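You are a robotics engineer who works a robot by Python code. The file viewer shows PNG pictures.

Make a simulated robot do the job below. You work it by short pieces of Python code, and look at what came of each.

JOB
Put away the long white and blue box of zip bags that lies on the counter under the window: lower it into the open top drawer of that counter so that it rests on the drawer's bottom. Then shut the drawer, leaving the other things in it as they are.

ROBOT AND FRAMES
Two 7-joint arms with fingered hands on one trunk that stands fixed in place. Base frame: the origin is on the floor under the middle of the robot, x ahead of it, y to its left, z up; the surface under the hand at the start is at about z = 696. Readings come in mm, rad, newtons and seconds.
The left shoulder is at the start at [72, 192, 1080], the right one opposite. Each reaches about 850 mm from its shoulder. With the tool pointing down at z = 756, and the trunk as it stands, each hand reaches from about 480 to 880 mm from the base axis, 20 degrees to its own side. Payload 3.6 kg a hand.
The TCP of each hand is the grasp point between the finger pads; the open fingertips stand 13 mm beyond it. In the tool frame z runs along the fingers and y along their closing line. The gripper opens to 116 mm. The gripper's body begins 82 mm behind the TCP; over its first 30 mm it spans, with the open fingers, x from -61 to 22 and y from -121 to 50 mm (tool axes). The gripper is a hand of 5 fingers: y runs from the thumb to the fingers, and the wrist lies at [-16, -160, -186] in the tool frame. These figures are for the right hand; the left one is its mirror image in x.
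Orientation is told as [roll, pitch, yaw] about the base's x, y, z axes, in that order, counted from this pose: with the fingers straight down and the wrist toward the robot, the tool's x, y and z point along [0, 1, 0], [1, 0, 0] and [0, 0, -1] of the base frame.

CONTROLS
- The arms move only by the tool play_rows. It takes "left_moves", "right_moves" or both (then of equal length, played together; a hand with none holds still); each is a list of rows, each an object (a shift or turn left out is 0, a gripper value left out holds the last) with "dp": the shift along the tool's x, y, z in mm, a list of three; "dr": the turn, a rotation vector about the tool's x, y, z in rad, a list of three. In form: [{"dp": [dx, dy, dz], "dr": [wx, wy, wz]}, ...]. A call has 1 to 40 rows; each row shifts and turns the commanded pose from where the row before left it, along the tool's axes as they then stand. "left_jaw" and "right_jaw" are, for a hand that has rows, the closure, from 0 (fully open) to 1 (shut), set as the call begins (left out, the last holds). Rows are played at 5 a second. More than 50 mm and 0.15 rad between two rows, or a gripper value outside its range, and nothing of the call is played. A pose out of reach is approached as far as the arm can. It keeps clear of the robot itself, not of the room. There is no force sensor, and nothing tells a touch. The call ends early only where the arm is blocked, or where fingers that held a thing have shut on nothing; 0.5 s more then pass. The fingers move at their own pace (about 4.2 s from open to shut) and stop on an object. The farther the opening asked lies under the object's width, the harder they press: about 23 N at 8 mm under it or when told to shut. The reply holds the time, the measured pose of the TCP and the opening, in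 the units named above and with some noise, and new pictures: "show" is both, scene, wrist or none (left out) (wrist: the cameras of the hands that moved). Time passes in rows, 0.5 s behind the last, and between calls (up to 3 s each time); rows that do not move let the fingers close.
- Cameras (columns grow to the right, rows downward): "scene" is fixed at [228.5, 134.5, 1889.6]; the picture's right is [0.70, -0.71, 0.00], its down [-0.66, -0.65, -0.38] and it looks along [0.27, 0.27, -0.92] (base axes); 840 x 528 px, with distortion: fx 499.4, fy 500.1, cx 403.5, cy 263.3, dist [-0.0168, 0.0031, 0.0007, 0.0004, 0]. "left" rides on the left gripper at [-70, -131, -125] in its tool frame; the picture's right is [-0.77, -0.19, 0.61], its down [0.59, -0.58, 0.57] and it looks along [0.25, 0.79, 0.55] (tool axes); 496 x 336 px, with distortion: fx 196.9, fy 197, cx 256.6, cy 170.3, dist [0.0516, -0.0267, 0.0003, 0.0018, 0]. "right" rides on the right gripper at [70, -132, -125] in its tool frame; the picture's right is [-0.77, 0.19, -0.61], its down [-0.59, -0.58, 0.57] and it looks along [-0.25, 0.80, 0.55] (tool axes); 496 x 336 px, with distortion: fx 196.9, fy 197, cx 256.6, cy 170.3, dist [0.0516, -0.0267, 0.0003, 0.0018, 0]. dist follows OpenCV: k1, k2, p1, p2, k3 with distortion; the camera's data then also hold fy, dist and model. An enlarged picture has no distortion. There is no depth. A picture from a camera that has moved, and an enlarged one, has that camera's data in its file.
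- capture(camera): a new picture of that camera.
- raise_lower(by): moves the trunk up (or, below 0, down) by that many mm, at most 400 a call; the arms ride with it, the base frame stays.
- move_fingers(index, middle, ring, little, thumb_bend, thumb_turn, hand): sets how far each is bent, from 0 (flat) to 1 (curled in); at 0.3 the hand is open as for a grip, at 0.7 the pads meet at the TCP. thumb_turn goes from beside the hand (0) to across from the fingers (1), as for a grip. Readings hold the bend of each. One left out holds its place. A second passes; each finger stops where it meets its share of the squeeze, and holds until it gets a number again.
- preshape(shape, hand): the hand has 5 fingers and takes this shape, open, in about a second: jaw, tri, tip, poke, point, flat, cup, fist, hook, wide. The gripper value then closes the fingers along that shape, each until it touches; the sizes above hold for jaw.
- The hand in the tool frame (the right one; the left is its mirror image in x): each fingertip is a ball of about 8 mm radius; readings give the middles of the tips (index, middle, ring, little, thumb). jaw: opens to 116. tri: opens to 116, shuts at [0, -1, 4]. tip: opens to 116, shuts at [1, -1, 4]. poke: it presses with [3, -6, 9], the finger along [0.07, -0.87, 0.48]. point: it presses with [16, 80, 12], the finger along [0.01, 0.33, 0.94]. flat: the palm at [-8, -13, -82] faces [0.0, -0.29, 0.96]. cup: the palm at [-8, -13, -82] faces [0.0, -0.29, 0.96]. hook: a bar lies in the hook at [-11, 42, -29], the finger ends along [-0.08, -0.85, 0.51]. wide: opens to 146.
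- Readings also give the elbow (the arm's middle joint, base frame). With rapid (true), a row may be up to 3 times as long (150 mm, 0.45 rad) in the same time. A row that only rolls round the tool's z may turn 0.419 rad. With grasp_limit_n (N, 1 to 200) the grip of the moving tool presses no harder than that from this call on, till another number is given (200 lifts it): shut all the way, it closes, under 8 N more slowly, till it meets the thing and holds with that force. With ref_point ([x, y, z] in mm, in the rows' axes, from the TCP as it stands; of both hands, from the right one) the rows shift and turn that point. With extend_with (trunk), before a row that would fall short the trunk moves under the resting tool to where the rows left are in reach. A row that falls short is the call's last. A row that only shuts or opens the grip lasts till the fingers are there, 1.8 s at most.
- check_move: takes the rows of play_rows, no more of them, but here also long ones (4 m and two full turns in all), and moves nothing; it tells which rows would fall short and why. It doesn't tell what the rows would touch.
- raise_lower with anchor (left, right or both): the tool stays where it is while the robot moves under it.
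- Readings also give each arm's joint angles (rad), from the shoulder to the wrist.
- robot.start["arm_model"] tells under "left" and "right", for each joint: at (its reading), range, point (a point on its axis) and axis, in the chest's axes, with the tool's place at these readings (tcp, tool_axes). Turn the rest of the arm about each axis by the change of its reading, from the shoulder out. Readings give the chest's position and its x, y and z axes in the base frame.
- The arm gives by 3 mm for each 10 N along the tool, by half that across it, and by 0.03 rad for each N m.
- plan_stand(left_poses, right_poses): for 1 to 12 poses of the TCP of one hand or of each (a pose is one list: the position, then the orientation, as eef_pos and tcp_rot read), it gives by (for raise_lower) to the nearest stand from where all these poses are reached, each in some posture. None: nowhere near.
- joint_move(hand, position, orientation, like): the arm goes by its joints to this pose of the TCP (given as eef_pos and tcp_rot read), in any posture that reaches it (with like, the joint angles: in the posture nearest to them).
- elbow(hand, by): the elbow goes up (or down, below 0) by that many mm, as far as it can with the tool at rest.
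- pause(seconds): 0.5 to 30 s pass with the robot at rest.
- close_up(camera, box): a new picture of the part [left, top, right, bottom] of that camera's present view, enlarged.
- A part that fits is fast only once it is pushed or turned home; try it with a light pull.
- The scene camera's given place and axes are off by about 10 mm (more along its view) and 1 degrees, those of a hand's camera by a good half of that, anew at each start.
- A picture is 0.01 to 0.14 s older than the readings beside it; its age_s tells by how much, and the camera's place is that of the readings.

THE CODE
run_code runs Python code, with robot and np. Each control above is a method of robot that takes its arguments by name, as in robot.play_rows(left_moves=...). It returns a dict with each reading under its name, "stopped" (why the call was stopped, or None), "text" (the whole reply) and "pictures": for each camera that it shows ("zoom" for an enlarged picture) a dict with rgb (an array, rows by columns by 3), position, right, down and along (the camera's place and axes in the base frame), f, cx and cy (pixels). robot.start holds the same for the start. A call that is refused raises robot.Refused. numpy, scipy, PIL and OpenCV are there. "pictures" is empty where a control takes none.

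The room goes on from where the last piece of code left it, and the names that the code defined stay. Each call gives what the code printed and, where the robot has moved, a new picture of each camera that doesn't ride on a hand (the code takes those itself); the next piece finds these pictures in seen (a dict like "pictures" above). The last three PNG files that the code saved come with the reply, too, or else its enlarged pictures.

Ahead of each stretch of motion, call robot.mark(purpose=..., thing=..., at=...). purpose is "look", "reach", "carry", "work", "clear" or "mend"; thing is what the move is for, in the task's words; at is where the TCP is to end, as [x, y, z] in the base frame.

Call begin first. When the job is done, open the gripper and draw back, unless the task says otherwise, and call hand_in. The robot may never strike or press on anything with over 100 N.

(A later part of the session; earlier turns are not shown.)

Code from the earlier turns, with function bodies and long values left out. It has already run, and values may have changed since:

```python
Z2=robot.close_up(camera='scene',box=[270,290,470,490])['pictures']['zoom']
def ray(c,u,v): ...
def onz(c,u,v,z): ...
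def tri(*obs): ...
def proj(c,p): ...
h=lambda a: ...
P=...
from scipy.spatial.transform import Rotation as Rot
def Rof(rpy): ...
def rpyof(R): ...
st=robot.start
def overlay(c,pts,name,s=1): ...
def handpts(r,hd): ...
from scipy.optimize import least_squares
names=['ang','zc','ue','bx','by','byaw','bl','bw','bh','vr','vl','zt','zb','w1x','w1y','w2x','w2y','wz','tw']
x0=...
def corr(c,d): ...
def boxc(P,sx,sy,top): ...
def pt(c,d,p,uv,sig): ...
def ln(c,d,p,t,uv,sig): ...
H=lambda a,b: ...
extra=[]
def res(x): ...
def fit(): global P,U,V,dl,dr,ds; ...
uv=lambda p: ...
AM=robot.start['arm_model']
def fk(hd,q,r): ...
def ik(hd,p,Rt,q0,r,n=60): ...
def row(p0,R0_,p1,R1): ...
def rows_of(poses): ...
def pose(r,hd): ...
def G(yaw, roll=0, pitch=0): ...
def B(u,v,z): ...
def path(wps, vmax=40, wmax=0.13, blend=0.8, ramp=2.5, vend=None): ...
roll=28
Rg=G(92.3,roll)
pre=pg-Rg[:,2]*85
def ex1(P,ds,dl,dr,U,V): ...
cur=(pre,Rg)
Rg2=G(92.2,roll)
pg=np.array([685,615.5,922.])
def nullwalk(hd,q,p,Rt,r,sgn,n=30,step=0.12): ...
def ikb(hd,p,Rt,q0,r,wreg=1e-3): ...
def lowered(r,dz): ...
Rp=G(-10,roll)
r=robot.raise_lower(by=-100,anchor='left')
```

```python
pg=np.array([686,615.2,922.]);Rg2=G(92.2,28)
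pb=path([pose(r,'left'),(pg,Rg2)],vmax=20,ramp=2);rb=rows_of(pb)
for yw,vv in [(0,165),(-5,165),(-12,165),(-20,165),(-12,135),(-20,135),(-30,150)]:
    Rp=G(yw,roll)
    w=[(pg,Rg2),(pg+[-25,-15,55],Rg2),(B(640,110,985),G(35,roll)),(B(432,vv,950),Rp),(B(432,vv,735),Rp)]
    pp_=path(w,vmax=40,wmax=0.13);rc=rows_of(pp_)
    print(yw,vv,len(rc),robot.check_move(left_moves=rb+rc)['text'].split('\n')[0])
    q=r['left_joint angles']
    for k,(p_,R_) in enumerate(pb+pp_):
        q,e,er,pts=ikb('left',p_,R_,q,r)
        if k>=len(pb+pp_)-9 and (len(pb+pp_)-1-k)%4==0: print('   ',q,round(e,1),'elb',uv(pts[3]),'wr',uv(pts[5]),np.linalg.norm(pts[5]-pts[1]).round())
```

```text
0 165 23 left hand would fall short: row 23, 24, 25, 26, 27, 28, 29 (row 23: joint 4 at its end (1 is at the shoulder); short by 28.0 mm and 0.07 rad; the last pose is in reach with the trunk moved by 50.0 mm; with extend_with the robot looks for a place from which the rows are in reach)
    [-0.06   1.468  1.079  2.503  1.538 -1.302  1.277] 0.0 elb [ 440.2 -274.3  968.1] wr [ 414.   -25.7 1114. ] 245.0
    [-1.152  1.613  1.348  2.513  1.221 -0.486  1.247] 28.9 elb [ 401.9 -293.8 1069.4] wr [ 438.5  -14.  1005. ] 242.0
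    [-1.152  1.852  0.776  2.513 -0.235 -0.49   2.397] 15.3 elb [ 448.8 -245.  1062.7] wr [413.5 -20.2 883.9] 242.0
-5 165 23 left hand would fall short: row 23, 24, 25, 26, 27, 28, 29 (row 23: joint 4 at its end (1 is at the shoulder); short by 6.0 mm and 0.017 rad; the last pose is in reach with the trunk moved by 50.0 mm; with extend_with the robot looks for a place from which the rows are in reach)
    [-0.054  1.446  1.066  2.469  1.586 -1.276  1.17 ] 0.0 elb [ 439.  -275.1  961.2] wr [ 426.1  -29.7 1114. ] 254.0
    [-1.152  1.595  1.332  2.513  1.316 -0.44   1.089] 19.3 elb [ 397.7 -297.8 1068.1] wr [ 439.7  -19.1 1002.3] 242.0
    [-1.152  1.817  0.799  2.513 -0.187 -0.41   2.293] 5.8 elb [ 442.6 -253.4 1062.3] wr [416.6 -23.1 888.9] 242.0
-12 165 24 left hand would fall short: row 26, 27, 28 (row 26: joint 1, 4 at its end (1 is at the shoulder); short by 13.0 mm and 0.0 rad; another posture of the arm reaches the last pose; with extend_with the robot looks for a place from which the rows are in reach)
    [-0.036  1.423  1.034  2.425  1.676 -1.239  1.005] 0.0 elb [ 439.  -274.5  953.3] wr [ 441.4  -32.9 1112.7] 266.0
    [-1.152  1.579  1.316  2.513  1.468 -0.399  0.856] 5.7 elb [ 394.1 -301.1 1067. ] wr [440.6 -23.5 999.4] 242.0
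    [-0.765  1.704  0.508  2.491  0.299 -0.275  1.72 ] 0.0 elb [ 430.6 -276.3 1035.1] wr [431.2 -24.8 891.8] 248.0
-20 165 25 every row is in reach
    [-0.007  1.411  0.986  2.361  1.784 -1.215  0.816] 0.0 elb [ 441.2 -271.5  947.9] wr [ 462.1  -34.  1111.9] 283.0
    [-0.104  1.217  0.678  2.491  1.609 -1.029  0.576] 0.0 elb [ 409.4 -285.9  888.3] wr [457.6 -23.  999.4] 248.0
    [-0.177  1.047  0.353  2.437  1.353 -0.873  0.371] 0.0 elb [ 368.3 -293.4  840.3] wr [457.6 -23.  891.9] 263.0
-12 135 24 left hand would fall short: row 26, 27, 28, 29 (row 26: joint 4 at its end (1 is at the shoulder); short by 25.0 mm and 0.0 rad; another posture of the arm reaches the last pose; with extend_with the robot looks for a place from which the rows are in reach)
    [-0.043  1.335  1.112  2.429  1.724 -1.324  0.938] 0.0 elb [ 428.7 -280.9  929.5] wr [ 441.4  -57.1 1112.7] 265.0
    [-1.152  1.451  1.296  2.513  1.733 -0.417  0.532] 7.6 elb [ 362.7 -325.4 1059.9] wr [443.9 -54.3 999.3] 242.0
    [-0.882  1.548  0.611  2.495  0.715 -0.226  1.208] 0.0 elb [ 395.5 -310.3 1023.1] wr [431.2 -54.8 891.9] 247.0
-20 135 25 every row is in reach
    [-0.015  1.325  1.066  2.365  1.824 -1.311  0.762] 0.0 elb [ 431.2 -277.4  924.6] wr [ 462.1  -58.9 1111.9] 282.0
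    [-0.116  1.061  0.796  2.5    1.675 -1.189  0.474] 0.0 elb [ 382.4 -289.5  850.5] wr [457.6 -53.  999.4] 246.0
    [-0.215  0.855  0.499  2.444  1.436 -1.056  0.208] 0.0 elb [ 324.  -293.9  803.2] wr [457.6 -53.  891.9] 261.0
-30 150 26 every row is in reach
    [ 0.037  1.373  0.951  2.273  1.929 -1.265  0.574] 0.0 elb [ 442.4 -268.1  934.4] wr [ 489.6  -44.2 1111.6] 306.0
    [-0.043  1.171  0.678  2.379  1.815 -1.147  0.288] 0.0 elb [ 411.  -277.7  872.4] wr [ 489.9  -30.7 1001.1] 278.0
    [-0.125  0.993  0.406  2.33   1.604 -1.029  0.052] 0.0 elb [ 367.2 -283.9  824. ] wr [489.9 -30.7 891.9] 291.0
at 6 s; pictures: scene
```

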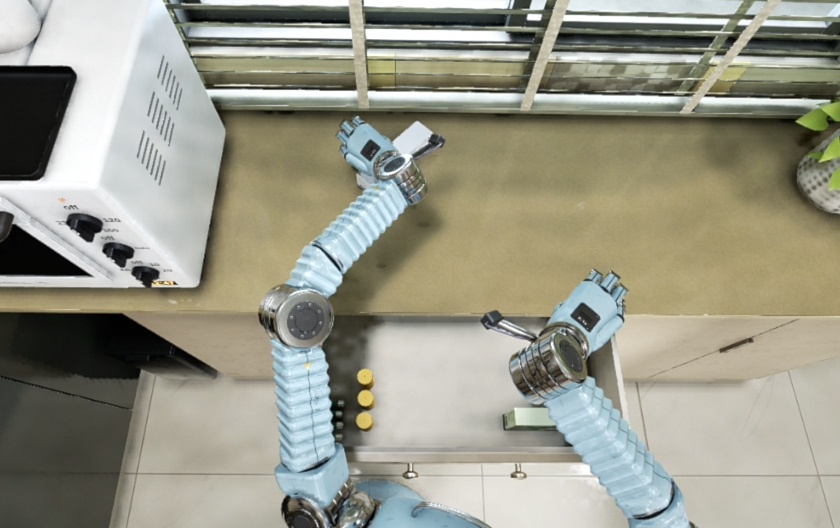

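```python
robot.mark(purpose='reach',thing='box of zip bags',at=[float(a) for a in pg])
rb=rows_of(path([(pre,Rg),(pg,Rg2)],vmax=20,ramp=2))
r=robot.play_rows(left_moves=rb,left_jaw=0.3,show='wrist');print(r['text'])
ZL6=robot.close_up(camera='left',box=[150,90,400,310])['pictures']['zoom']
corners=[boxc(P,a,b,c_) for a in(-1,1) for b in(-1,1) for c_ in (0,1)]
overlay(corr(ZL6,dl),corners+handpts(r,'left')[:5],'l.png',2)
print(np.round(handpts(r,'left')[:5]))
```

```text
clock: 8.4
left_eef_pos: [685.4, 614.1, 921.4]
left_tcp_rot: [-0.491, 0.003, 1.608]
left_grip_width: 81.4
left_shape: jaw
left_bend: [0.42, 0.42, 0.42, 0.42, 0.42, 0.99]
left_fingertips: [[-8.3, 48.2, 4.8], [10.1, 49.2, 4.3], [27.1, 49.2, -1.0], [43.7, 51.7, -17.0], [0.0, -50.4, 5.3]]
left_joint angles: [-0.813, 2.515, 0.651, 0.925, 1.471, -1.026, 2.035]
left_elbow: [311.1, 385.6, 1116.0]
right_eef_pos: [588.6, 107.9, 1102.4]
right_tcp_rot: [-0.001, 0.001, 0.002]
right_grip_width: 116.0
right_shape: jaw
right_bend: [0.3, 0.3, 0.3, 0.3, 0.3, 0.98]
right_fingertips: [[9.0, 65.2, 4.3], [-9.6, 66.1, 5.1], [-28.1, 66.3, 0.1], [-44.0, 65.5, -19.6], [-0.2, -66.9, 3.6]]
right_joint angles: [2.468, 0.62, -1.201, 1.428, -1.805, 1.702, -1.831]
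right_elbow: [382.8, -179.1, 1194.5]
left joints allow a turn about the tool's z of: [1.745, 0.0]
trunk travel left (down, up): [-174.0, 588.0]
chest position: [91.3, 0.5, 982.8]
chest axes: [[0.9524, -0.0001, -0.3049], [0.0, 1.0, -0.0003], [0.3049, 0.0003, 0.9524]]
[[693. 663. 921.]
 [677. 663. 913.]
 [659. 662. 909.]
 [637. 664. 916.]
 [690. 564. 917.]]
at 8 s; pictures: scene, l.png
```

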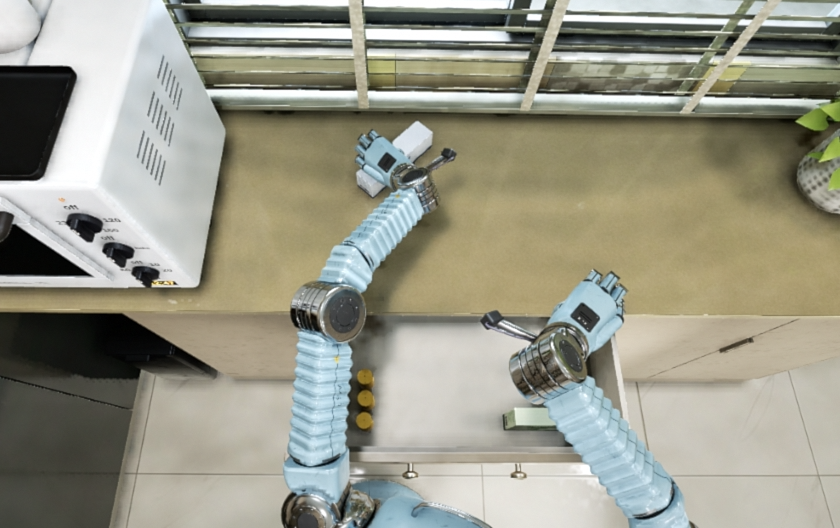

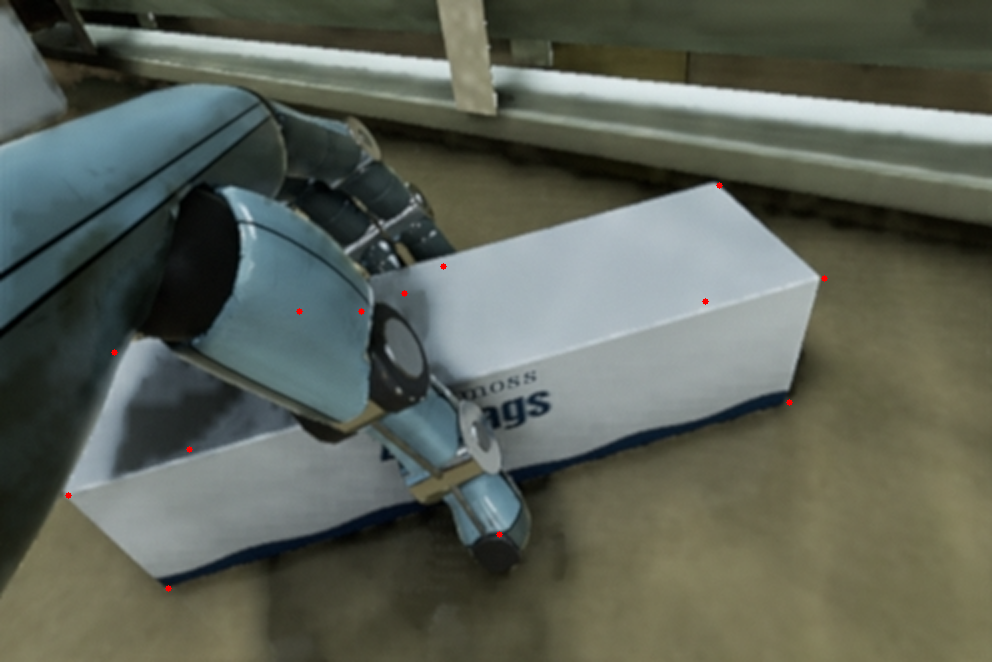

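```python
z0={'dp':[0,0,0],'dr':[0,0,0]}
r=robot.play_rows(left_moves=[z0],left_jaw=1.0,grasp_limit_n=22);print(r['text'])
ZL7=robot.close_up(camera='left',box=[150,90,400,310])['pictures']['zoom']
overlay(corr(ZL7,dl),corners+handpts(r,'left')[:5],'l.png',2)
print(np.round(handpts(r,'left')[:5]))
```

```text
clock: 10.5
left_eef_pos: [685.5, 615.3, 923.7]
left_tcp_rot: [-0.491, 0.001, 1.607]
left_grip_width: 53.5
left_shape: jaw
left_bend: [0.55, 0.55, 0.55, 0.57, 0.48, 0.99]
left_fingertips: [[-8.3, 30.6, 5.4], [9.5, 30.1, 5.1], [26.9, 30.2, -1.0], [44.3, 30.1, -16.1], [-0.8, -37.2, 5.8]]
left_joint angles: [-0.812, 2.513, 0.649, 0.929, 1.466, -1.026, 2.035]
left_elbow: [309.0, 385.7, 1111.9]
right_eef_pos: [588.6, 107.9, 1102.4]
right_tcp_rot: [-0.003, 0.001, 0.002]
right_grip_width: 116.0
right_shape: jaw
right_bend: [0.3, 0.3, 0.3, 0.3, 0.3, 0.98]
right_fingertips: [[9.0, 65.2, 4.3], [-9.6, 66.1, 5.1], [-28.1, 66.3, 0.1], [-44.0, 65.5, -19.6], [-0.2, -66.9, 3.6]]
right_joint angles: [2.468, 0.62, -1.201, 1.428, -1.805, 1.702, -1.831]
right_elbow: [382.8, -179.1, 1194.5]
left joints allow a turn about the tool's z of: [1.745, 0.0]
trunk travel left (down, up): [-174.0, 588.0]
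chest position: [91.3, 0.5, 982.8]
chest axes: [[0.9524, 0.0, -0.3048], [-0.0001, 1.0, -0.0004], [0.3048, 0.0004, 0.9524]]
[[694. 646. 923.]
 [678. 645. 915.]
 [660. 645. 912.]
 [638. 644. 917.]
 [690. 578. 919.]]
at 11 s; pictures: scene, l.png
```

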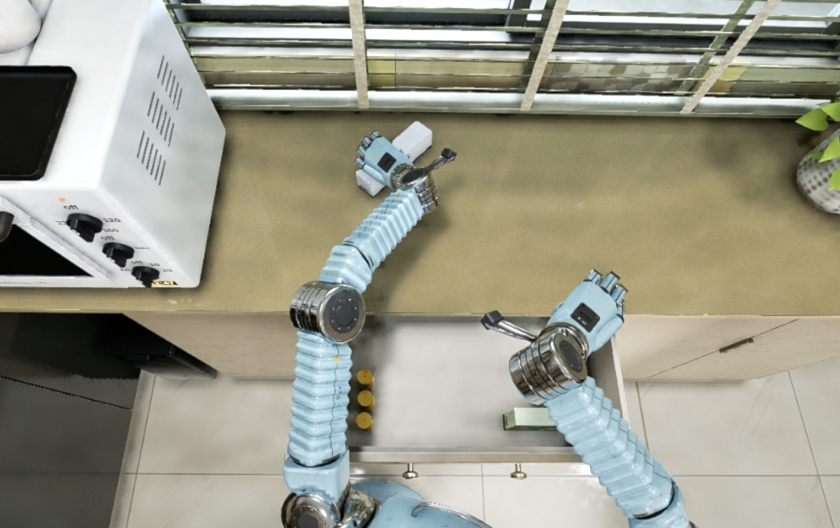

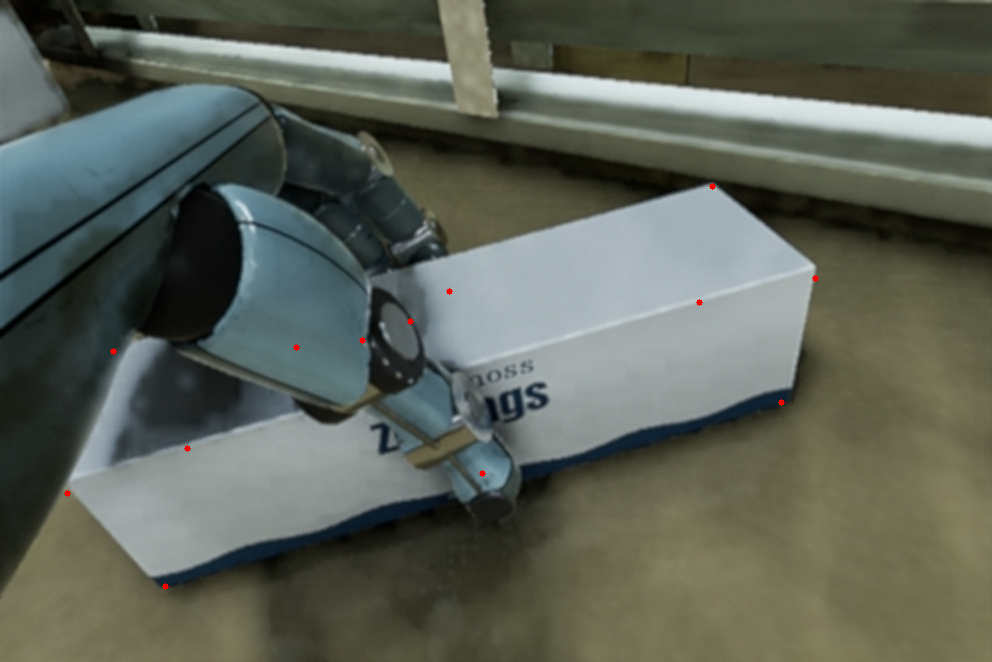

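```python
dims=np.array([P['bl'],P['bw'],P['bh']])
def bpts(pb_,Rb,k): return pb_+Rb@(np.array([k[0],k[1],2*k[2]-1])*dims/2)
def fitbox(obs,p0,R0_):
    def f(x):
        Rb=R0_@Rot.from_rotvec(x[3:]).as_matrix()
        return np.concatenate([proj(c,bpts(p0+x[:3],Rb,k))-np.array(px) for c,k,px in obs])
    s_=least_squares(f,np.zeros(6));return p0+s_.x[:3],R0_@Rot.from_rotvec(s_.x[3:]).as_matrix(),np.abs(s_.fun).max()
c7=corr(ZL7,dl)
pbx,Rbx,e=fitbox([(c7,k,H(*px)) for k,px in [((1,1,1),(711,183)),((1,-1,1),(815,265)),((1,-1,0),(793,400)),((-1,-1,1),(70,480)),((-1,-1,0),(160,588))]],np.array([688,615,915.]),np.eye(3))
print(pbx,Rot.from_matrix(Rbx).as_euler('xyz',degrees=True),e)
pt_,Rt_=pose(r,'left');bh_p=Rt_.T@(pbx-pt_);bh_R=Rt_.T@Rbx
keys=[(a,b,c_) for a in(-1,1) for b in(-1,1) for c_ in (0,1)]
def held(p_,R_): return [bpts(p_+R_@bh_p,R_@bh_R,k) for k in keys]
ZL8=robot.close_up(camera='left',box=[150,90,400,310])['pictures']['zoom']
overlay(corr(ZL8,dl),held(pt_,Rt_),'l.png',2)
Rp=G(-12,roll,2);above=B(433,165,968)
w=[(pg,Rg2),(pg+[-15,-10,50],Rg2),(B(650,110,980),G(38,roll,1)),(above,Rp)]
pc=path(w,vmax=35,wmax=0.115,ramp=3,blend=0.7);rc=rows_of(pc)
print(len(rc),robot.check_move(left_moves=rc)['text'])
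rp=np.array(handpts(r,'right'))
for p_,R_ in pc:
    hb=np.array([uv(a) for a in held(p_,R_)])
    lp=np.array([p_+R_@np.array(a) for a in [(-24,60,-60),(-24,10,-110),(-24,-60,-140),(-80,-145,-140),(-30,-160,-186)]])
    print(uv(p_),'box u',hb[:,0].min(),hb[:,0].max(),'zmin',hb[:,2].min(),'to right hand',np.linalg.norm(lp[:,None]-rp[None],axis=2).min().round())
```

```text
[689.292 614.93  916.41 ] [-4.557 -0.197  2.157] 1.8262365678670847
21 every row is in reach
left fingertips at the last pose, as now bent (base frame): [[448.0, 176.0, 968.0], [452.0, 192.0, 960.0], [456.0, 209.0, 956.0], [460.0, 231.0, 963.0], [384.0, 196.0, 962.0]]
[919.8  55.6 922. ] box u 831.7 1012.7 zmin 886.1 to right hand 337.0
[917.8  55.3 927.1] box u 829.7 1010.7 zmin 891.3 to right hand 336.0
[911.6  54.4 942. ] box u 823.7 1004.3 zmin 906.2 to right hand 333.0
[898.3  54.5 961.8] box u 811.6 989.7 zmin 925.9 to right hand 316.0
[874.2  58.6 971.8] box u 791.5 961.1 zmin 935.9 to right hand 288.0
[845.3  65.1 973.8] box u 769.0 925.2 zmin 937.9 to right hand 260.0
[815.8  71.8 974.7] box u 747.0 887.4 zmin 938.8 to right hand 236.0
[786.3  78.6 975.7] box u 725.9 848.8 zmin 939.8 to right hand 217.0
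[756.8  85.4 976.6] box u 705.5 809.4 zmin 940.8 to right hand 203.0
[727.3  92.2 977.5] box u 685.7 769.3 zmin 941.8 to right hand 181.0
[697.8  99.  978.5] box u 666.4 728.8 zmin 942.8 to right hand 163.0
[668.4 105.8 979.2] box u 636.1 699.5 zmin 943.7 to right hand 152.0
[639.8 112.7 979.1] box u 596.6 681.0 zmin 943.6 to right hand 147.0
[612.  119.6 977.9] box u 558.4 662.9 zmin 942.4 to right hand 150.0
[584.4 126.6 976.4] box u 521.0 644.3 zmin 940.9 to right hand 157.0
[556.9 133.6 974.9] box u 484.5 625.1 zmin 939.4 to right hand 166.0
[529.4 140.6 973.3] box u 448.9 605.0 zmin 937.9 to right hand 177.0
[501.8 147.6 971.8] box u 414.2 584.0 zmin 936.4 to right hand 168.0
[474.3 154.5 970.3] box u 380.6 562.0 zmin 935.0 to right hand 142.0
[451.4 160.3 969. ] box u 353.5 542.9 zmin 933.9 to right hand 123.0
[437.6 163.8 968.3] box u 337.6 531.0 zmin 933.2 to right hand 113.0
[433. 165. 968.] box u 332.4 527.0 zmin 932.9 to right hand 111.0
at 11 s; pictures: scene, l.png
```

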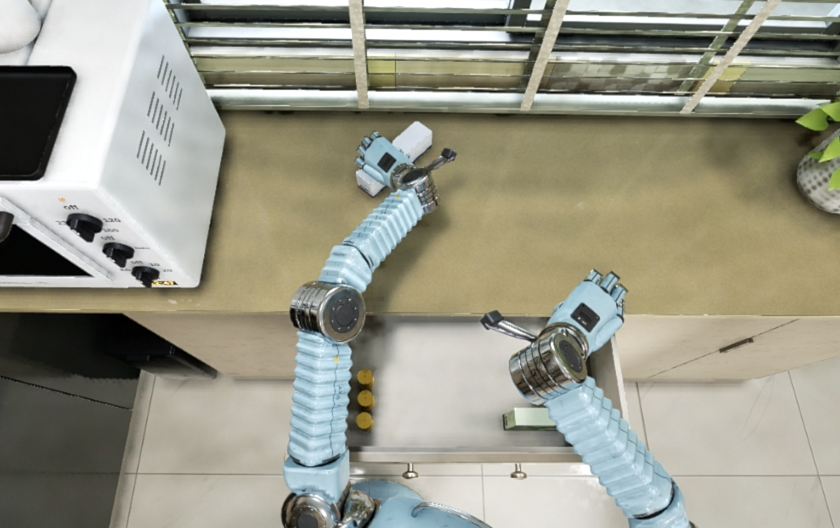

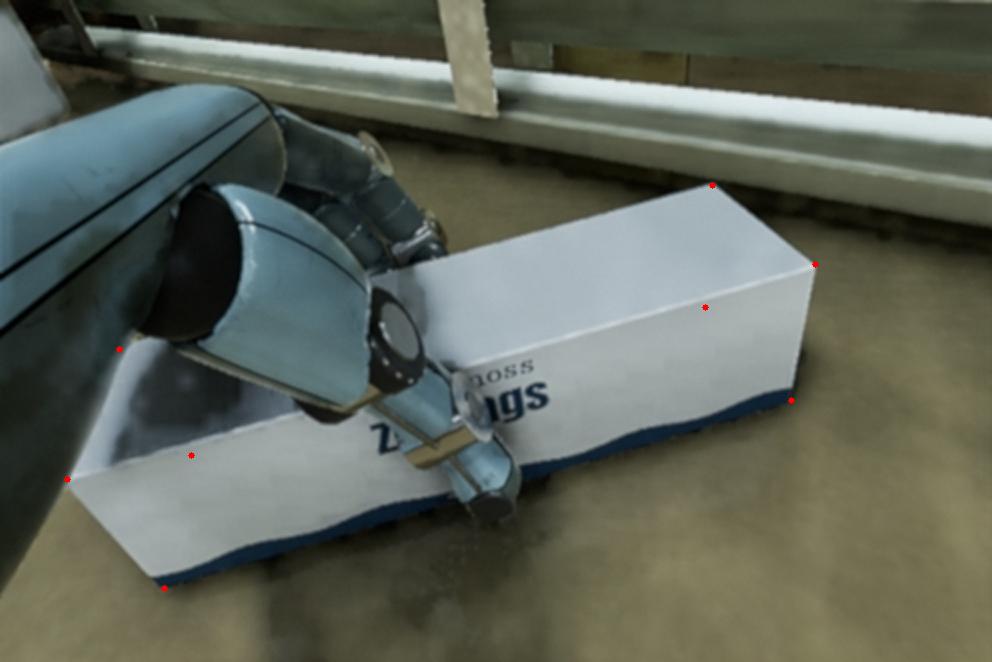

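```python
Rp=G(-12,roll,4);above=B(433,172,962)
w=[(pg,Rg2),(pg+[-15,-10,50],Rg2),(B(650,112,978),G(38,roll,2)),(above,Rp)]
pc=path(w,vmax=35,wmax=0.115,ramp=3,blend=0.7);rc=rows_of(pc)
c=robot.check_move(left_moves=rc)['text'];print(c)
if 'every row' in c:
    robot.mark(purpose='carry',thing='box of zip bags',at=[float(a) for a in B(433,172,732)])
    r=robot.play_rows(left_moves=rc,show='wrist');print(r['text'])
    L2=robot.capture(camera='left')['pictures']['left'];R2=robot.capture(camera='right')['pictures']['right']
    overlay(corr(L2,dl),held(*pose(r,'left')),'l.png',2.5)
    overlay(corr(R2,dr),held(*pose(r,'left')),'r.png',2.5)
```

```text
every row is in reach
left fingertips at the last pose, as now bent (base frame): [[453.0, 171.0, 964.0], [457.0, 187.0, 955.0], [461.0, 204.0, 952.0], [465.0, 226.0, 958.0], [390.0, 191.0, 955.0]]
clock: 15.2
left_eef_pos: [424.9, 186.8, 963.1]
left_tcp_rot: [-0.489, -0.065, -0.211]
left_grip_width: 53.6
left_shape: jaw
left_bend: [0.55, 0.55, 0.55, 0.57, 0.48, 1.0]
left_fingertips: [[-9.2, 29.3, 4.4], [9.5, 30.1, 5.1], [26.9, 30.2, -1.0], [43.1, 30.5, -16.3], [0.3, -36.8, 5.8]]
left_joint angles: [0.075, 1.41, 0.974, 2.482, 1.74, -1.192, 0.946]
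left_elbow: [129.2, 503.5, 944.8]
right_eef_pos: [588.7, 107.8, 1102.3]
right_tcp_rot: [-0.001, 0.001, 0.002]
right_grip_width: 116.0
right_shape: jaw
right_bend: [0.3, 0.3, 0.3, 0.3, 0.3, 0.98]
right_fingertips: [[9.0, 65.2, 4.3], [-9.6, 66.1, 5.1], [-28.1, 66.3, 0.1], [-44.0, 65.5, -19.6], [-0.2, -66.9, 3.6]]
right_joint angles: [2.473, 0.62, -1.199, 1.426, -1.803, 1.703, -1.833]
right_elbow: [384.3, -177.3, 1191.8]
left joints allow a turn about the tool's z of: [2.269, -1.745]
trunk travel left (down, up): [-174.0, 588.0]
chest position: [92.1, -0.4, 981.4]
chest axes: [[0.9518, -0.0001, -0.3066], [0.0, 1.0, -0.0003], [0.3066, 0.0003, 0.9518]]
at 15 s; pictures: scene, l.png, r.png
```

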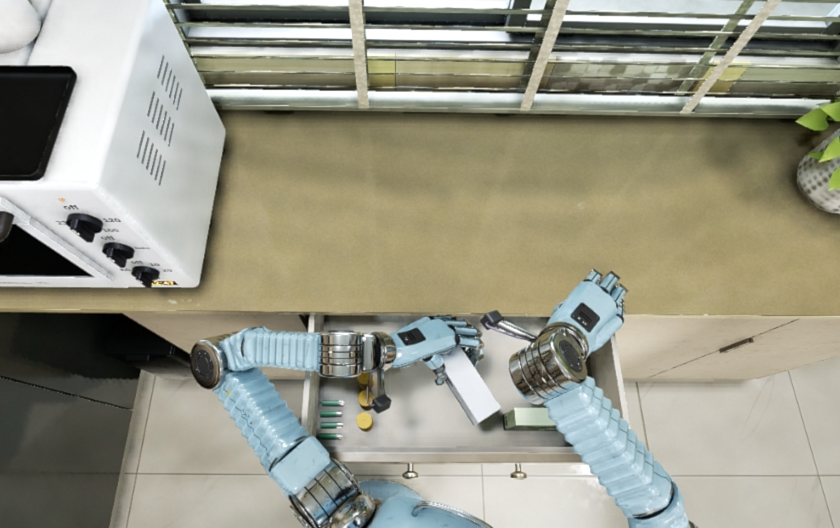

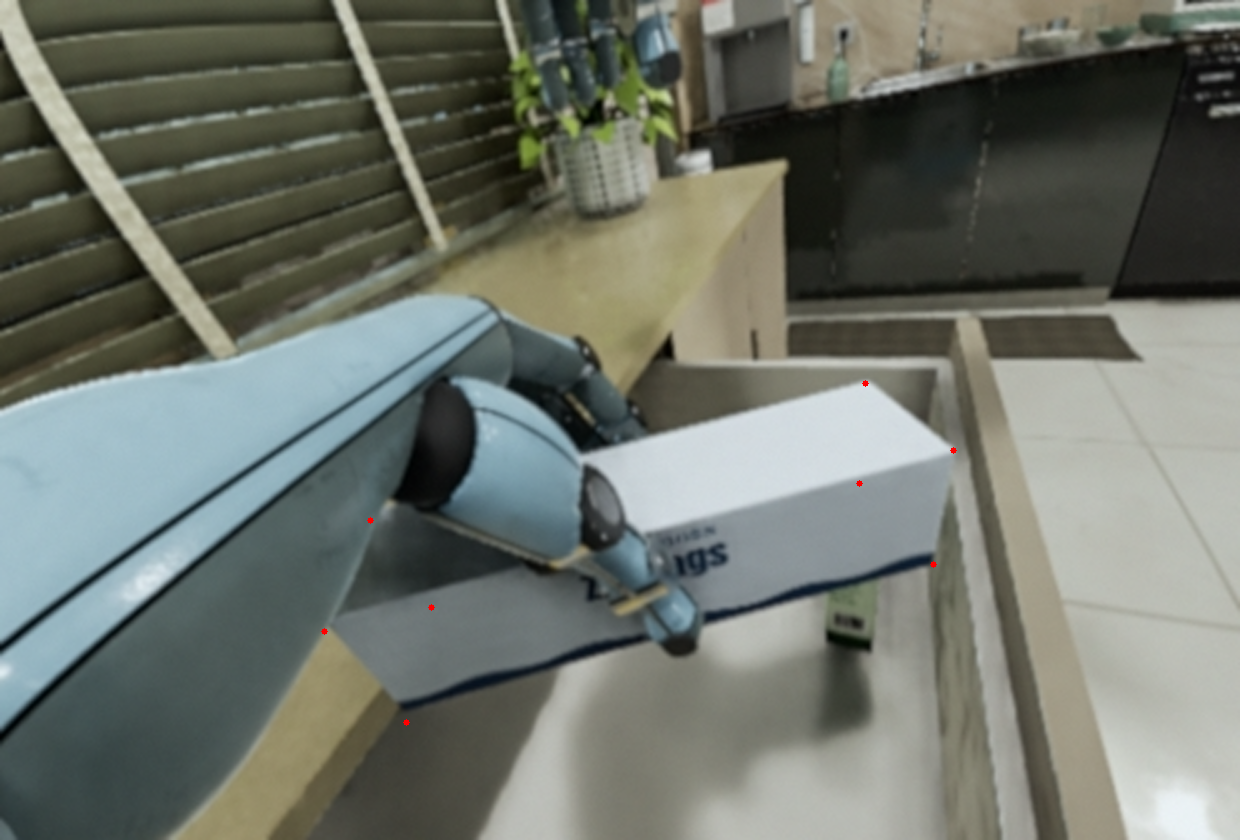

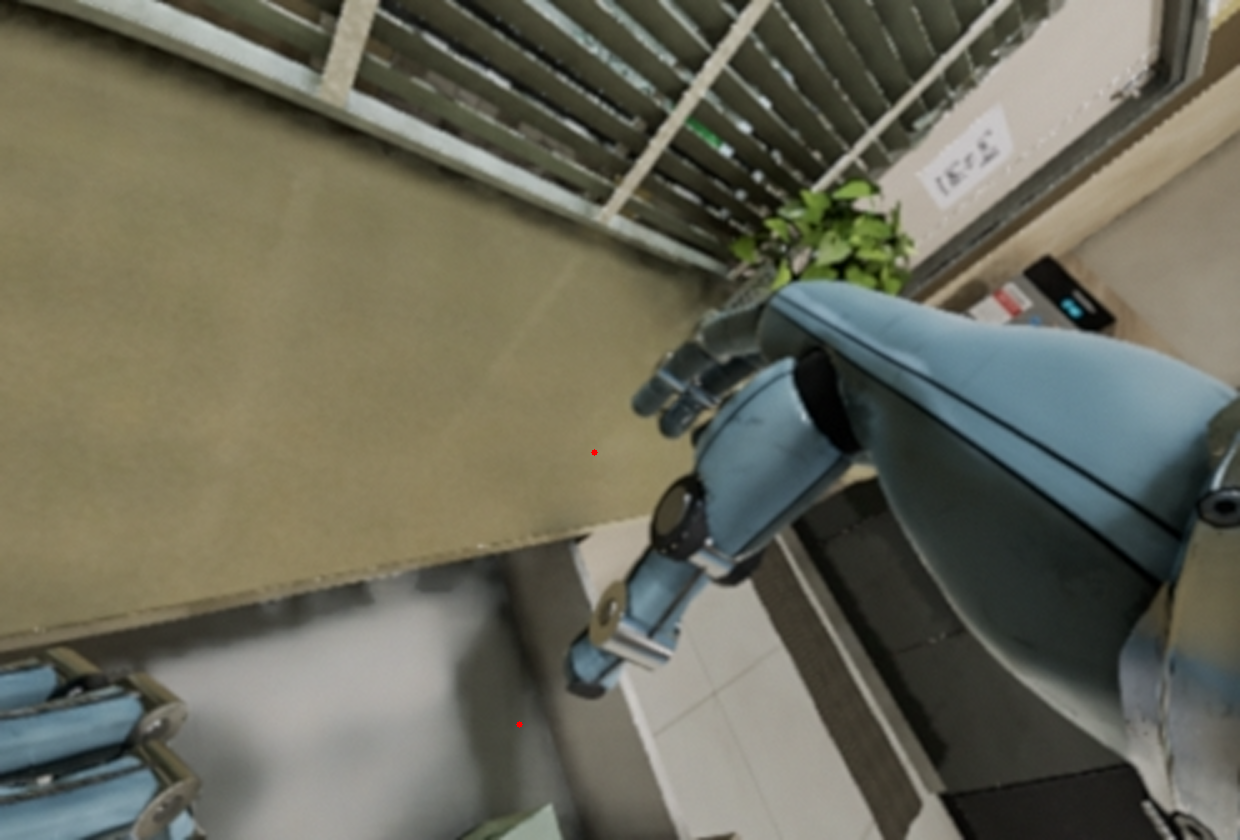

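```python
rA=r
ZL9=robot.close_up(camera='left',box=[120,130,400,310])['pictures']['zoom']
overlay(corr(ZL9,dl),held(*pose(r,'left')),'l.png',2)
ZL10=robot.close_up(camera='left',box=[310,215,450,305])['pictures']['zoom']
overlay(ZL10,[],'z1.png',2)
ZL11=robot.close_up(camera='left',box=[250,90,410,190])['pictures']['zoom']
overlay(ZL11,[],'z2.png',2)
```

```text
at 15 s; pictures: l.png, z1.png, z2.png
```

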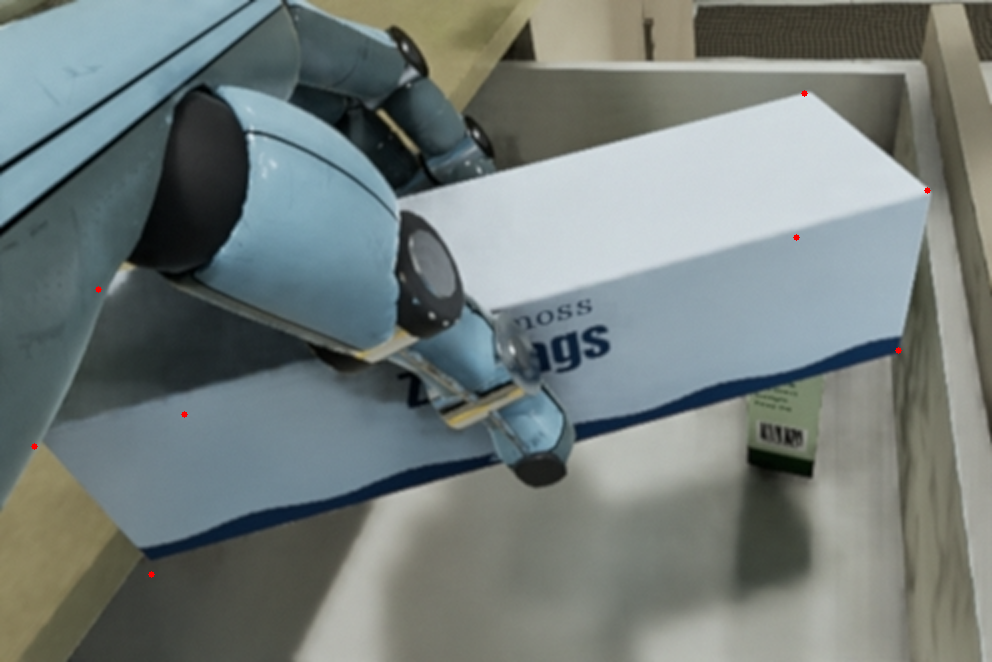

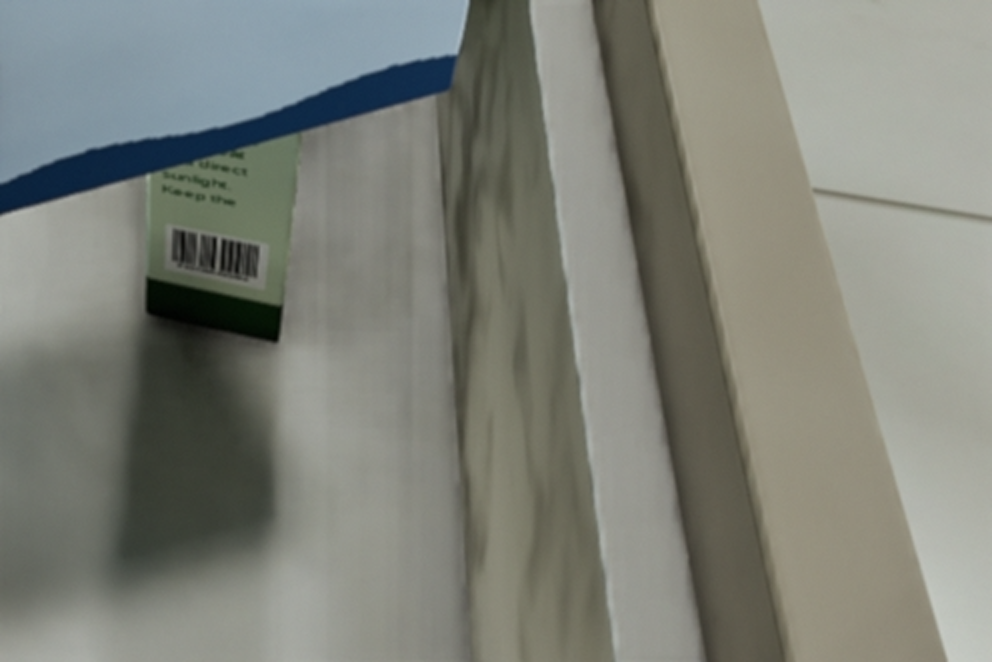

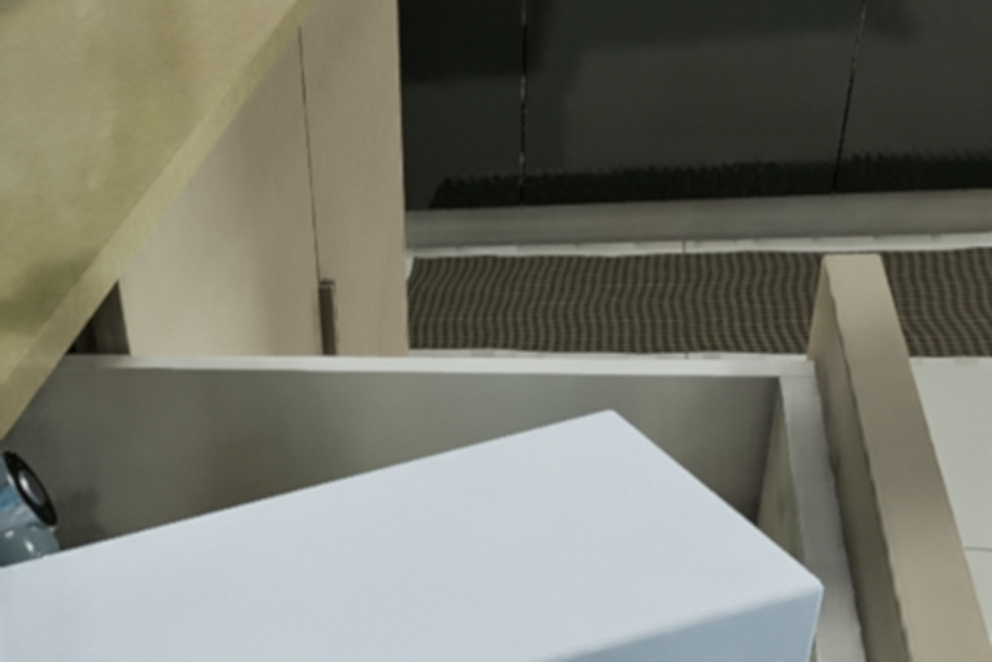

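```python
Z7=robot.close_up(camera='scene',box=[430,345,570,435])['pictures']['zoom']
overlay(corr(Z7,ds),held(*pose(r,'left')),'z1.png',1)
Z8=robot.close_up(camera='scene',box=[490,390,680,490])['pictures']['zoom']
overlay(Z8,[],'z2.png',1)
```

```text
at 15 s; pictures: z1.png, z2.png
```

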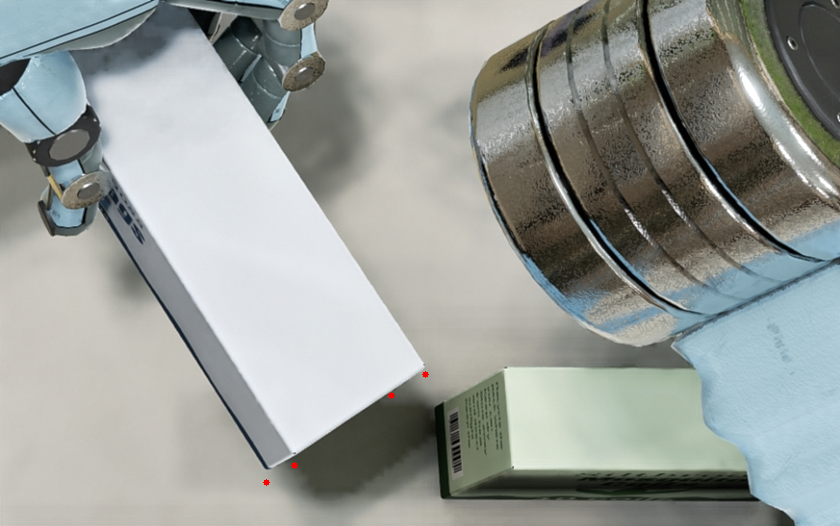

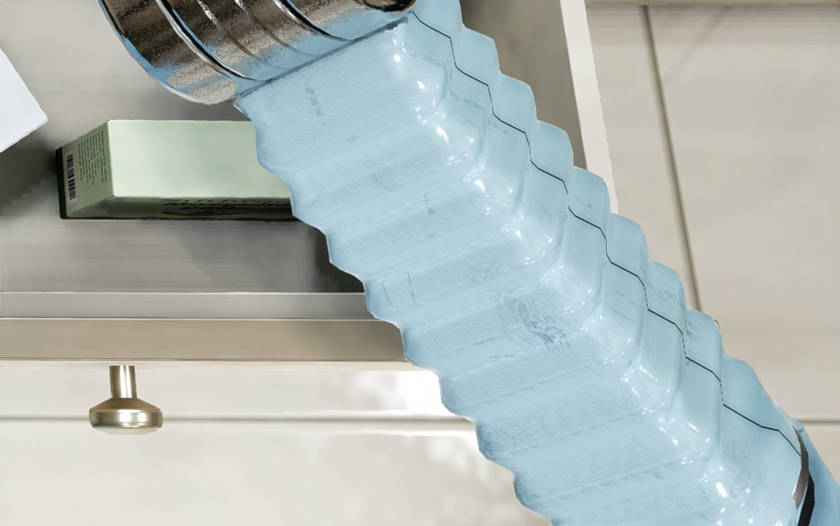

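```python
x0.update(P)
pA,RA=pose(rA,'left');hb0=pA+RA@bh_p;hR0=RA@bh_R
new=dict(g1u=343,g1v=310,g2u=378,g2v=311,uf=301,ub=289,up=273,zp=860,hx=0,hy=0,hz=0,ha=0,hb=0,hc=0)
x0.update(new);names+=[n for n in new if n not in names]
def ex2(P,ds,dl,dr,U,V):
    Zz=np.array([0,0,1.]);r_=[]
    for k,px in [((1,1,1),(716,182)),((1,-1,1),(820,279)),((1,-1,0),(788,401)),((-1,-1,1),(69,497)),((-1,-1,0),(167,590))]:
        r_+=pt(ZL6,dl,boxc(P,*k),H(*px),1.5)
    g1=U*P['g1u']+V*P['g1v']+Zz*P['zb'];g2=U*P['g2u']+V*P['g2v']+Zz*P['zb']
    r_+=pt(Z7,ds,g1,(441,498),1.5)+pt(ZL10,dl,g1,H(278,342),1.5)+pt(Z7,ds,g2,(435,406),1.5)+pt(ZL10,dl,g2,H(146,313),1.5)
    for e,obs in [(U*P['uf']+Zz*P['zt'],[(ZL10,dl,H(529,10)),(ZL10,dl,H(612,650)),(ZL11,dl,H(780,378)),(Z8,ds,(20,292)),(Z8,ds,(350,293)),(Z2,ds,(260,409))]),
                  (U*P['uf']+Zz*P['zb'],[(ZL10,dl,H(437,105)),(ZL10,dl,H(473,650))]),
                  (U*P['ub']+Zz*P['zt'],[(ZL10,dl,H(594,10)),(ZL10,dl,H(703,650))]),
                  (U*P['ub']+Zz*P['zp'],[(ZL10,dl,H(650,10)),(ZL10,dl,H(784,650)),(Z8,ds,(20,318.5)),(Z8,ds,(350,320))]),
                  (U*P['up']+Zz*P['zp'],[(ZL10,dl,H(760,10)),(ZL10,dl,H(944,650)),(Z8,ds,(20,360)),(Z8,ds,(350,362))])]:
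        for c,d,px in obs: r_+=ln(c,d,e,V,px,1.5)
    r_+=pt(ZL11,dl,U*P['uf']+V*P['vr']+Zz*P['zt'],H(780,377),1.5)
    pb_=hb0+[P['hx'],P['hy'],P['hz']];Rb=hR0@Rot.from_rotvec([P['ha'],P['hb'],P['hc']]).as_matrix()
    bp=lambda k: pb_+Rb@(np.array([k[0],k[1],2*k[2]-1])*np.array([P['bl'],P['bw'],P['bh']])/2)
    for k,px in [((1,1,1),(809,91)),((1,-1,1),(929,191)),((1,-1,0),(900,351)),((-1,-1,1),(45,440)),((-1,-1,0),(152,561))]: r_+=pt(ZL9,dl,bp(k),H(*px),1)
    for k,px in [((1,1,1),(425,366)),((1,-1,1),(294,454)),((1,-1,0),(268,469))]: r_+=pt(Z7,ds,bp(k),px,2.5)
    return r_
extra[:]=[ex1,ex2]
s=fit()
dims=np.array([P['bl'],P['bw'],P['bh']])
pbx=hb0+[P['hx'],P['hy'],P['hz']];Rbx=hR0@Rot.from_rotvec([P['ha'],P['hb'],P['hc']]).as_matrix()
bh_p=RA.T@(pbx-pA);bh_R=RA.T@Rbx
print(Rot.from_matrix(Rbx).as_euler('xyz',degrees=True));print(np.array([uv(a) for a in held(pA,RA)]),uv(pA))
for vv,yw in [(172,-12),(172,-20),(190,-25)]:
    print(robot.check_move(left_moves=rows_of(path([(above,Rp),(B(433,vv,733),G(yw,roll,4))],vmax=30)))['text'].split('\n')[0])
for rr,nm in ((st,'up100'),):
    q=r['left_joint angles']
    for p_,R_ in path([(above,Rp),(B(433,172,733),Rp)],vmax=40):
        q,e,er,pts=ikb('left',p_,R_,q,rr);print(nm,q,round(e,1),'elb',uv(pts[3]),'wr',uv(pts[5]))
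```

```text
ang 0.785 +- 0.002; zc 890.242 +- 1.204; ue 559.905 +- 0.736; bx 687.578 +- 0.669; by 613.754 +- 0.614; byaw 0.033 +- 0.002; bl 198.853 +- 0.684; bw 48.804 +- 0.378; bh 52.996 +- 0.417; vr 520.321 +- 3.436; vl -120.224 +- 1.308; zt 831.39 +- 2.075; zb 699.805 +- 2.896; w1x 309.688 +- 0.85; w1y 322.726 +- 0.866; w2x 278.935 +- 0.803; w2y 288.266 +- 0.911; wz 781.685 +- 3.354; g1u 342.382 +- 0.935; g1v 302.975 +- 2.102; g2u 376.639 +- 0.869; g2v 303.069 +- 2.121; uf 300.462 +- 0.975; ub 288.38 +- 1.017; up 271.018 +- 1.107; zp 864.011 +- 1.987; hx -0.015 +- 0.742; hy -0.111 +- 0.715; hz 1.299 +- 1.122; ha 0.013 +- 0.008; hb -0.0 +- 0.007; hc -0.02 +- 0.007; 
 [-4.168  7.566  1.924  0.006  0.007 -0.014] [-2.825 -1.567  5.714  0.     0.015  0.013] [ 1.533  4.458 -5.802 -0.006  0.004 -0.001] cost 34.40449843949739 144 2.50383960805892
[  -0.      -0.123 -103.164]
[[500.9  97.  930.4]
 [501.   96.9 983.4]
 [526.7 138.4 930.4]
 [526.8 138.4 983.4]
 [332.  202.  930.8]
 [332.1 201.9 983.8]
 [357.8 243.4 930.8]
 [357.9 243.4 983.8]] [432.6 168.1 963.1]
left hand would fall short: row 3, 4, 5, 6, 7, 8, 9 (row 3: joint 4 at its end (1 is at the shoulder); short by 10.0 mm and 0.0 rad; another posture of the arm reaches the last pose; with extend_with the robot looks for a place from which the rows are in reach)
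left hand would fall short: row 4 (row 4: joint 1, 4 at its end (1 is at the shoulder); short by 19.0 mm and 0.0 rad; another posture of the arm reaches the last pose; with extend_with the robot looks for a place from which the rows are in reach)
every row is in reach
up100 [-0.03   1.249  0.508  2.502  1.381 -1.006  0.829] 0.0 elb [ 404.3 -293.2  990.1] wr [ 426.3  -29.5 1107.3]
up100 [-0.039  1.236  0.49   2.504  1.36  -0.996  0.82 ] 0.0 elb [ 401.6 -294.2  986. ] wr [ 426.3  -29.4 1100.3]
up100 [-0.067  1.197  0.435  2.506  1.298 -0.966  0.792] 0.0 elb [ 393.2 -296.8  974. ] wr [ 426.2  -29.2 1079.1]
up100 [-0.104  1.137  0.344  2.496  1.205 -0.917  0.74 ] 0.0 elb [ 379.3 -299.8  955.7] wr [ 426.   -28.7 1045.7]
up100 [-0.135  1.076  0.249  2.468  1.119 -0.861  0.678] 0.0 elb [ 364.4 -301.7  938. ] wr [ 425.8  -28.3 1010.5]
up100 [-0.159  1.019  0.158  2.424  1.049 -0.802  0.609] 0.0 elb [ 349.9 -302.1  922.1] wr [425.7 -27.8 975.2]
up100 [-0.175  0.968  0.073  2.364  0.998 -0.737  0.536] 0.0 elb [ 336.7 -301.1  908.3] wr [425.5 -27.4 940. ]
up100 [-0.183  0.927 -0.003  2.296  0.968 -0.67   0.464] 0.0 elb [ 326.4 -298.8  897.1] wr [425.3 -27.  906.5]
up100 [-0.183  0.904 -0.05   2.247  0.957 -0.625  0.418] 0.0 elb [ 321.2 -296.7  890.8] wr [425.2 -26.7 885.4]
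up100 [-0.183  0.897 -0.065  2.23   0.955 -0.61   0.402] 0.0 elb [ 319.7 -295.9  888.9] wr [425.2 -26.6 878.4]
at 15 s; pictures: scene
```

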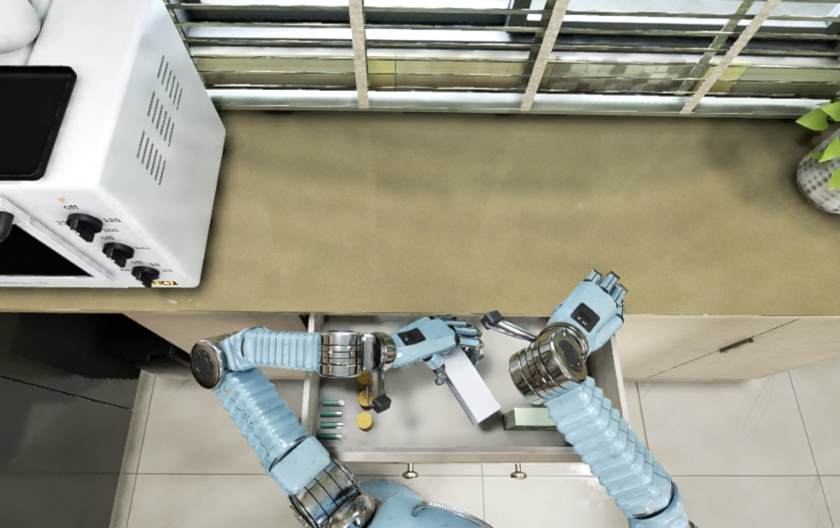

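```python
robot.mark(purpose='carry',thing='box of zip bags',at=[float(a) for a in B(433,168,731)])
r=robot.raise_lower(by=170,anchor='left');print(r['text'])
cur=pose(r,'left')
tgt=B(433,168,732)
print(robot.check_move(left_moves=rows_of(path([cur,(tgt,Rp)],vmax=30)))['text'].split('\n')[0])
q=r['left_joint angles']
for p_,R_ in path([cur,(tgt,Rp)],vmax=40):
    q,e,er,pts=ikb('left',p_,R_,q,r);print(q,round(e,1),'elb',uv(pts[3]),'fore',uv(pts[4]),'wr',uv(pts[5]),'cam',uv(p_+R_@[-70,-131,-125]))
```

```text
clock: 18.2
left_eef_pos: [425.5, 187.0, 962.0]
left_tcp_rot: [-0.489, -0.065, -0.209]
left_grip_width: 52.7
left_shape: jaw
left_bend: [0.55, 0.55, 0.55, 0.57, 0.49, 1.0]
left_fingertips: [[-9.2, 29.3, 4.4], [9.5, 30.1, 5.1], [26.9, 30.2, -1.0], [43.1, 30.5, -16.3], [0.1, -37.9, 5.6]]
left_joint angles: [-0.141, 1.363, 0.18, 2.431, 1.155, -0.688, 0.864]
left_elbow: [54.9, 504.9, 1086.2]
right_eef_pos: [588.0, 108.4, 1271.3]
right_tcp_rot: [0.0, 0.001, 0.002]
right_grip_width: 116.0
right_shape: jaw
right_bend: [0.3, 0.3, 0.3, 0.3, 0.3, 0.98]
right_fingertips: [[9.0, 65.2, 4.3], [-9.6, 66.1, 5.1], [-28.1, 66.3, 0.1], [-44.0, 65.5, -19.6], [-0.2, -66.9, 3.6]]
right_joint angles: [2.299, 0.536, -1.297, 1.21, -1.772, 1.539, -1.967]
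right_elbow: [324.7, -164.0, 1364.5]
trunk travel left (down, up): [-344.0, 418.0]
chest position: [36.9, 0.1, 1151.5]
chest axes: [[0.9927, -0.0001, -0.121], [0.0, 1.0, -0.0003], [0.121, 0.0003, 0.9927]]
every row is in reach
[-0.148  1.36   0.183  2.43   1.154 -0.684  0.859] 0.0 elb [ 389.9 -316.1 1087. ] fore [ 420.8 -224.6 1090. ] wr [ 425.7  -29.7 1108.1] cam [ 354.2   52.7 1096.4]
[-0.148  1.347  0.16   2.426  1.133 -0.677  0.853] 0.0 elb [ 388.5 -316.2 1082.4] fore [ 419.7 -224.7 1084.1] wr [ 425.7  -29.7 1101. ] cam [ 354.2   52.7 1089.3]
[-0.147  1.304  0.094  2.409  1.075 -0.656  0.829] 0.0 elb [ 383.6 -315.9 1068. ] fore [ 416.  -224.9 1066. ] wr [ 425.7  -29.8 1079.7] cam [ 354.2   52.6 1068. ]
[-0.147  1.237  0.     2.369  0.999 -0.62   0.78 ] 0.0 elb [ 374.8 -314.9 1045.9] fore [ 409.2 -224.9 1038. ] wr [ 425.6  -29.9 1046. ] cam [ 354.1   52.5 1034.3]
[-0.147  1.172 -0.09   2.313  0.938 -0.573  0.721] 0.0 elb [ 365.1 -312.8 1025.2] fore [ 401.5 -224.4 1010.6] wr [ 425.5  -30.1 1010.5] cam [354.   52.3 998.8]
[-0.144  1.115 -0.174  2.243  0.895 -0.516  0.659] 0.0 elb [ 356.2 -309.4 1007.4] fore [ 394.2 -223.2  985.6] wr [425.4 -30.2 975. ] cam [353.9  52.2 963.3]
[-0.134  1.066 -0.254  2.161  0.871 -0.449  0.595] 0.0 elb [ 349.2 -304.6  992.4] fore [ 388.3 -221.2  962.8] wr [425.3 -30.4 939.5] cam [353.8  52.  927.8]
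[-0.116  1.029 -0.333  2.072  0.863 -0.376  0.536] 0.0 elb [ 345.1 -298.5  980.3] fore [ 384.4 -218.3  943.1] wr [425.2 -30.5 905.8] cam [353.8  51.9 894.1]
[-0.099  1.009 -0.385  2.012  0.866 -0.326  0.5  ] 0.0 elb [ 344.1 -293.7  973.7] fore [ 383.  -215.9  931.6] wr [425.2 -30.6 884.5] cam [353.7  51.8 872.8]
[-0.092  1.004 -0.403  1.99   0.868 -0.308  0.488] 0.0 elb [ 344.  -292.   971.7] fore [ 382.8 -214.9  927.9] wr [425.2 -30.6 877.4] cam [353.7  51.8 865.7]
at 18 s; pictures: scene
```

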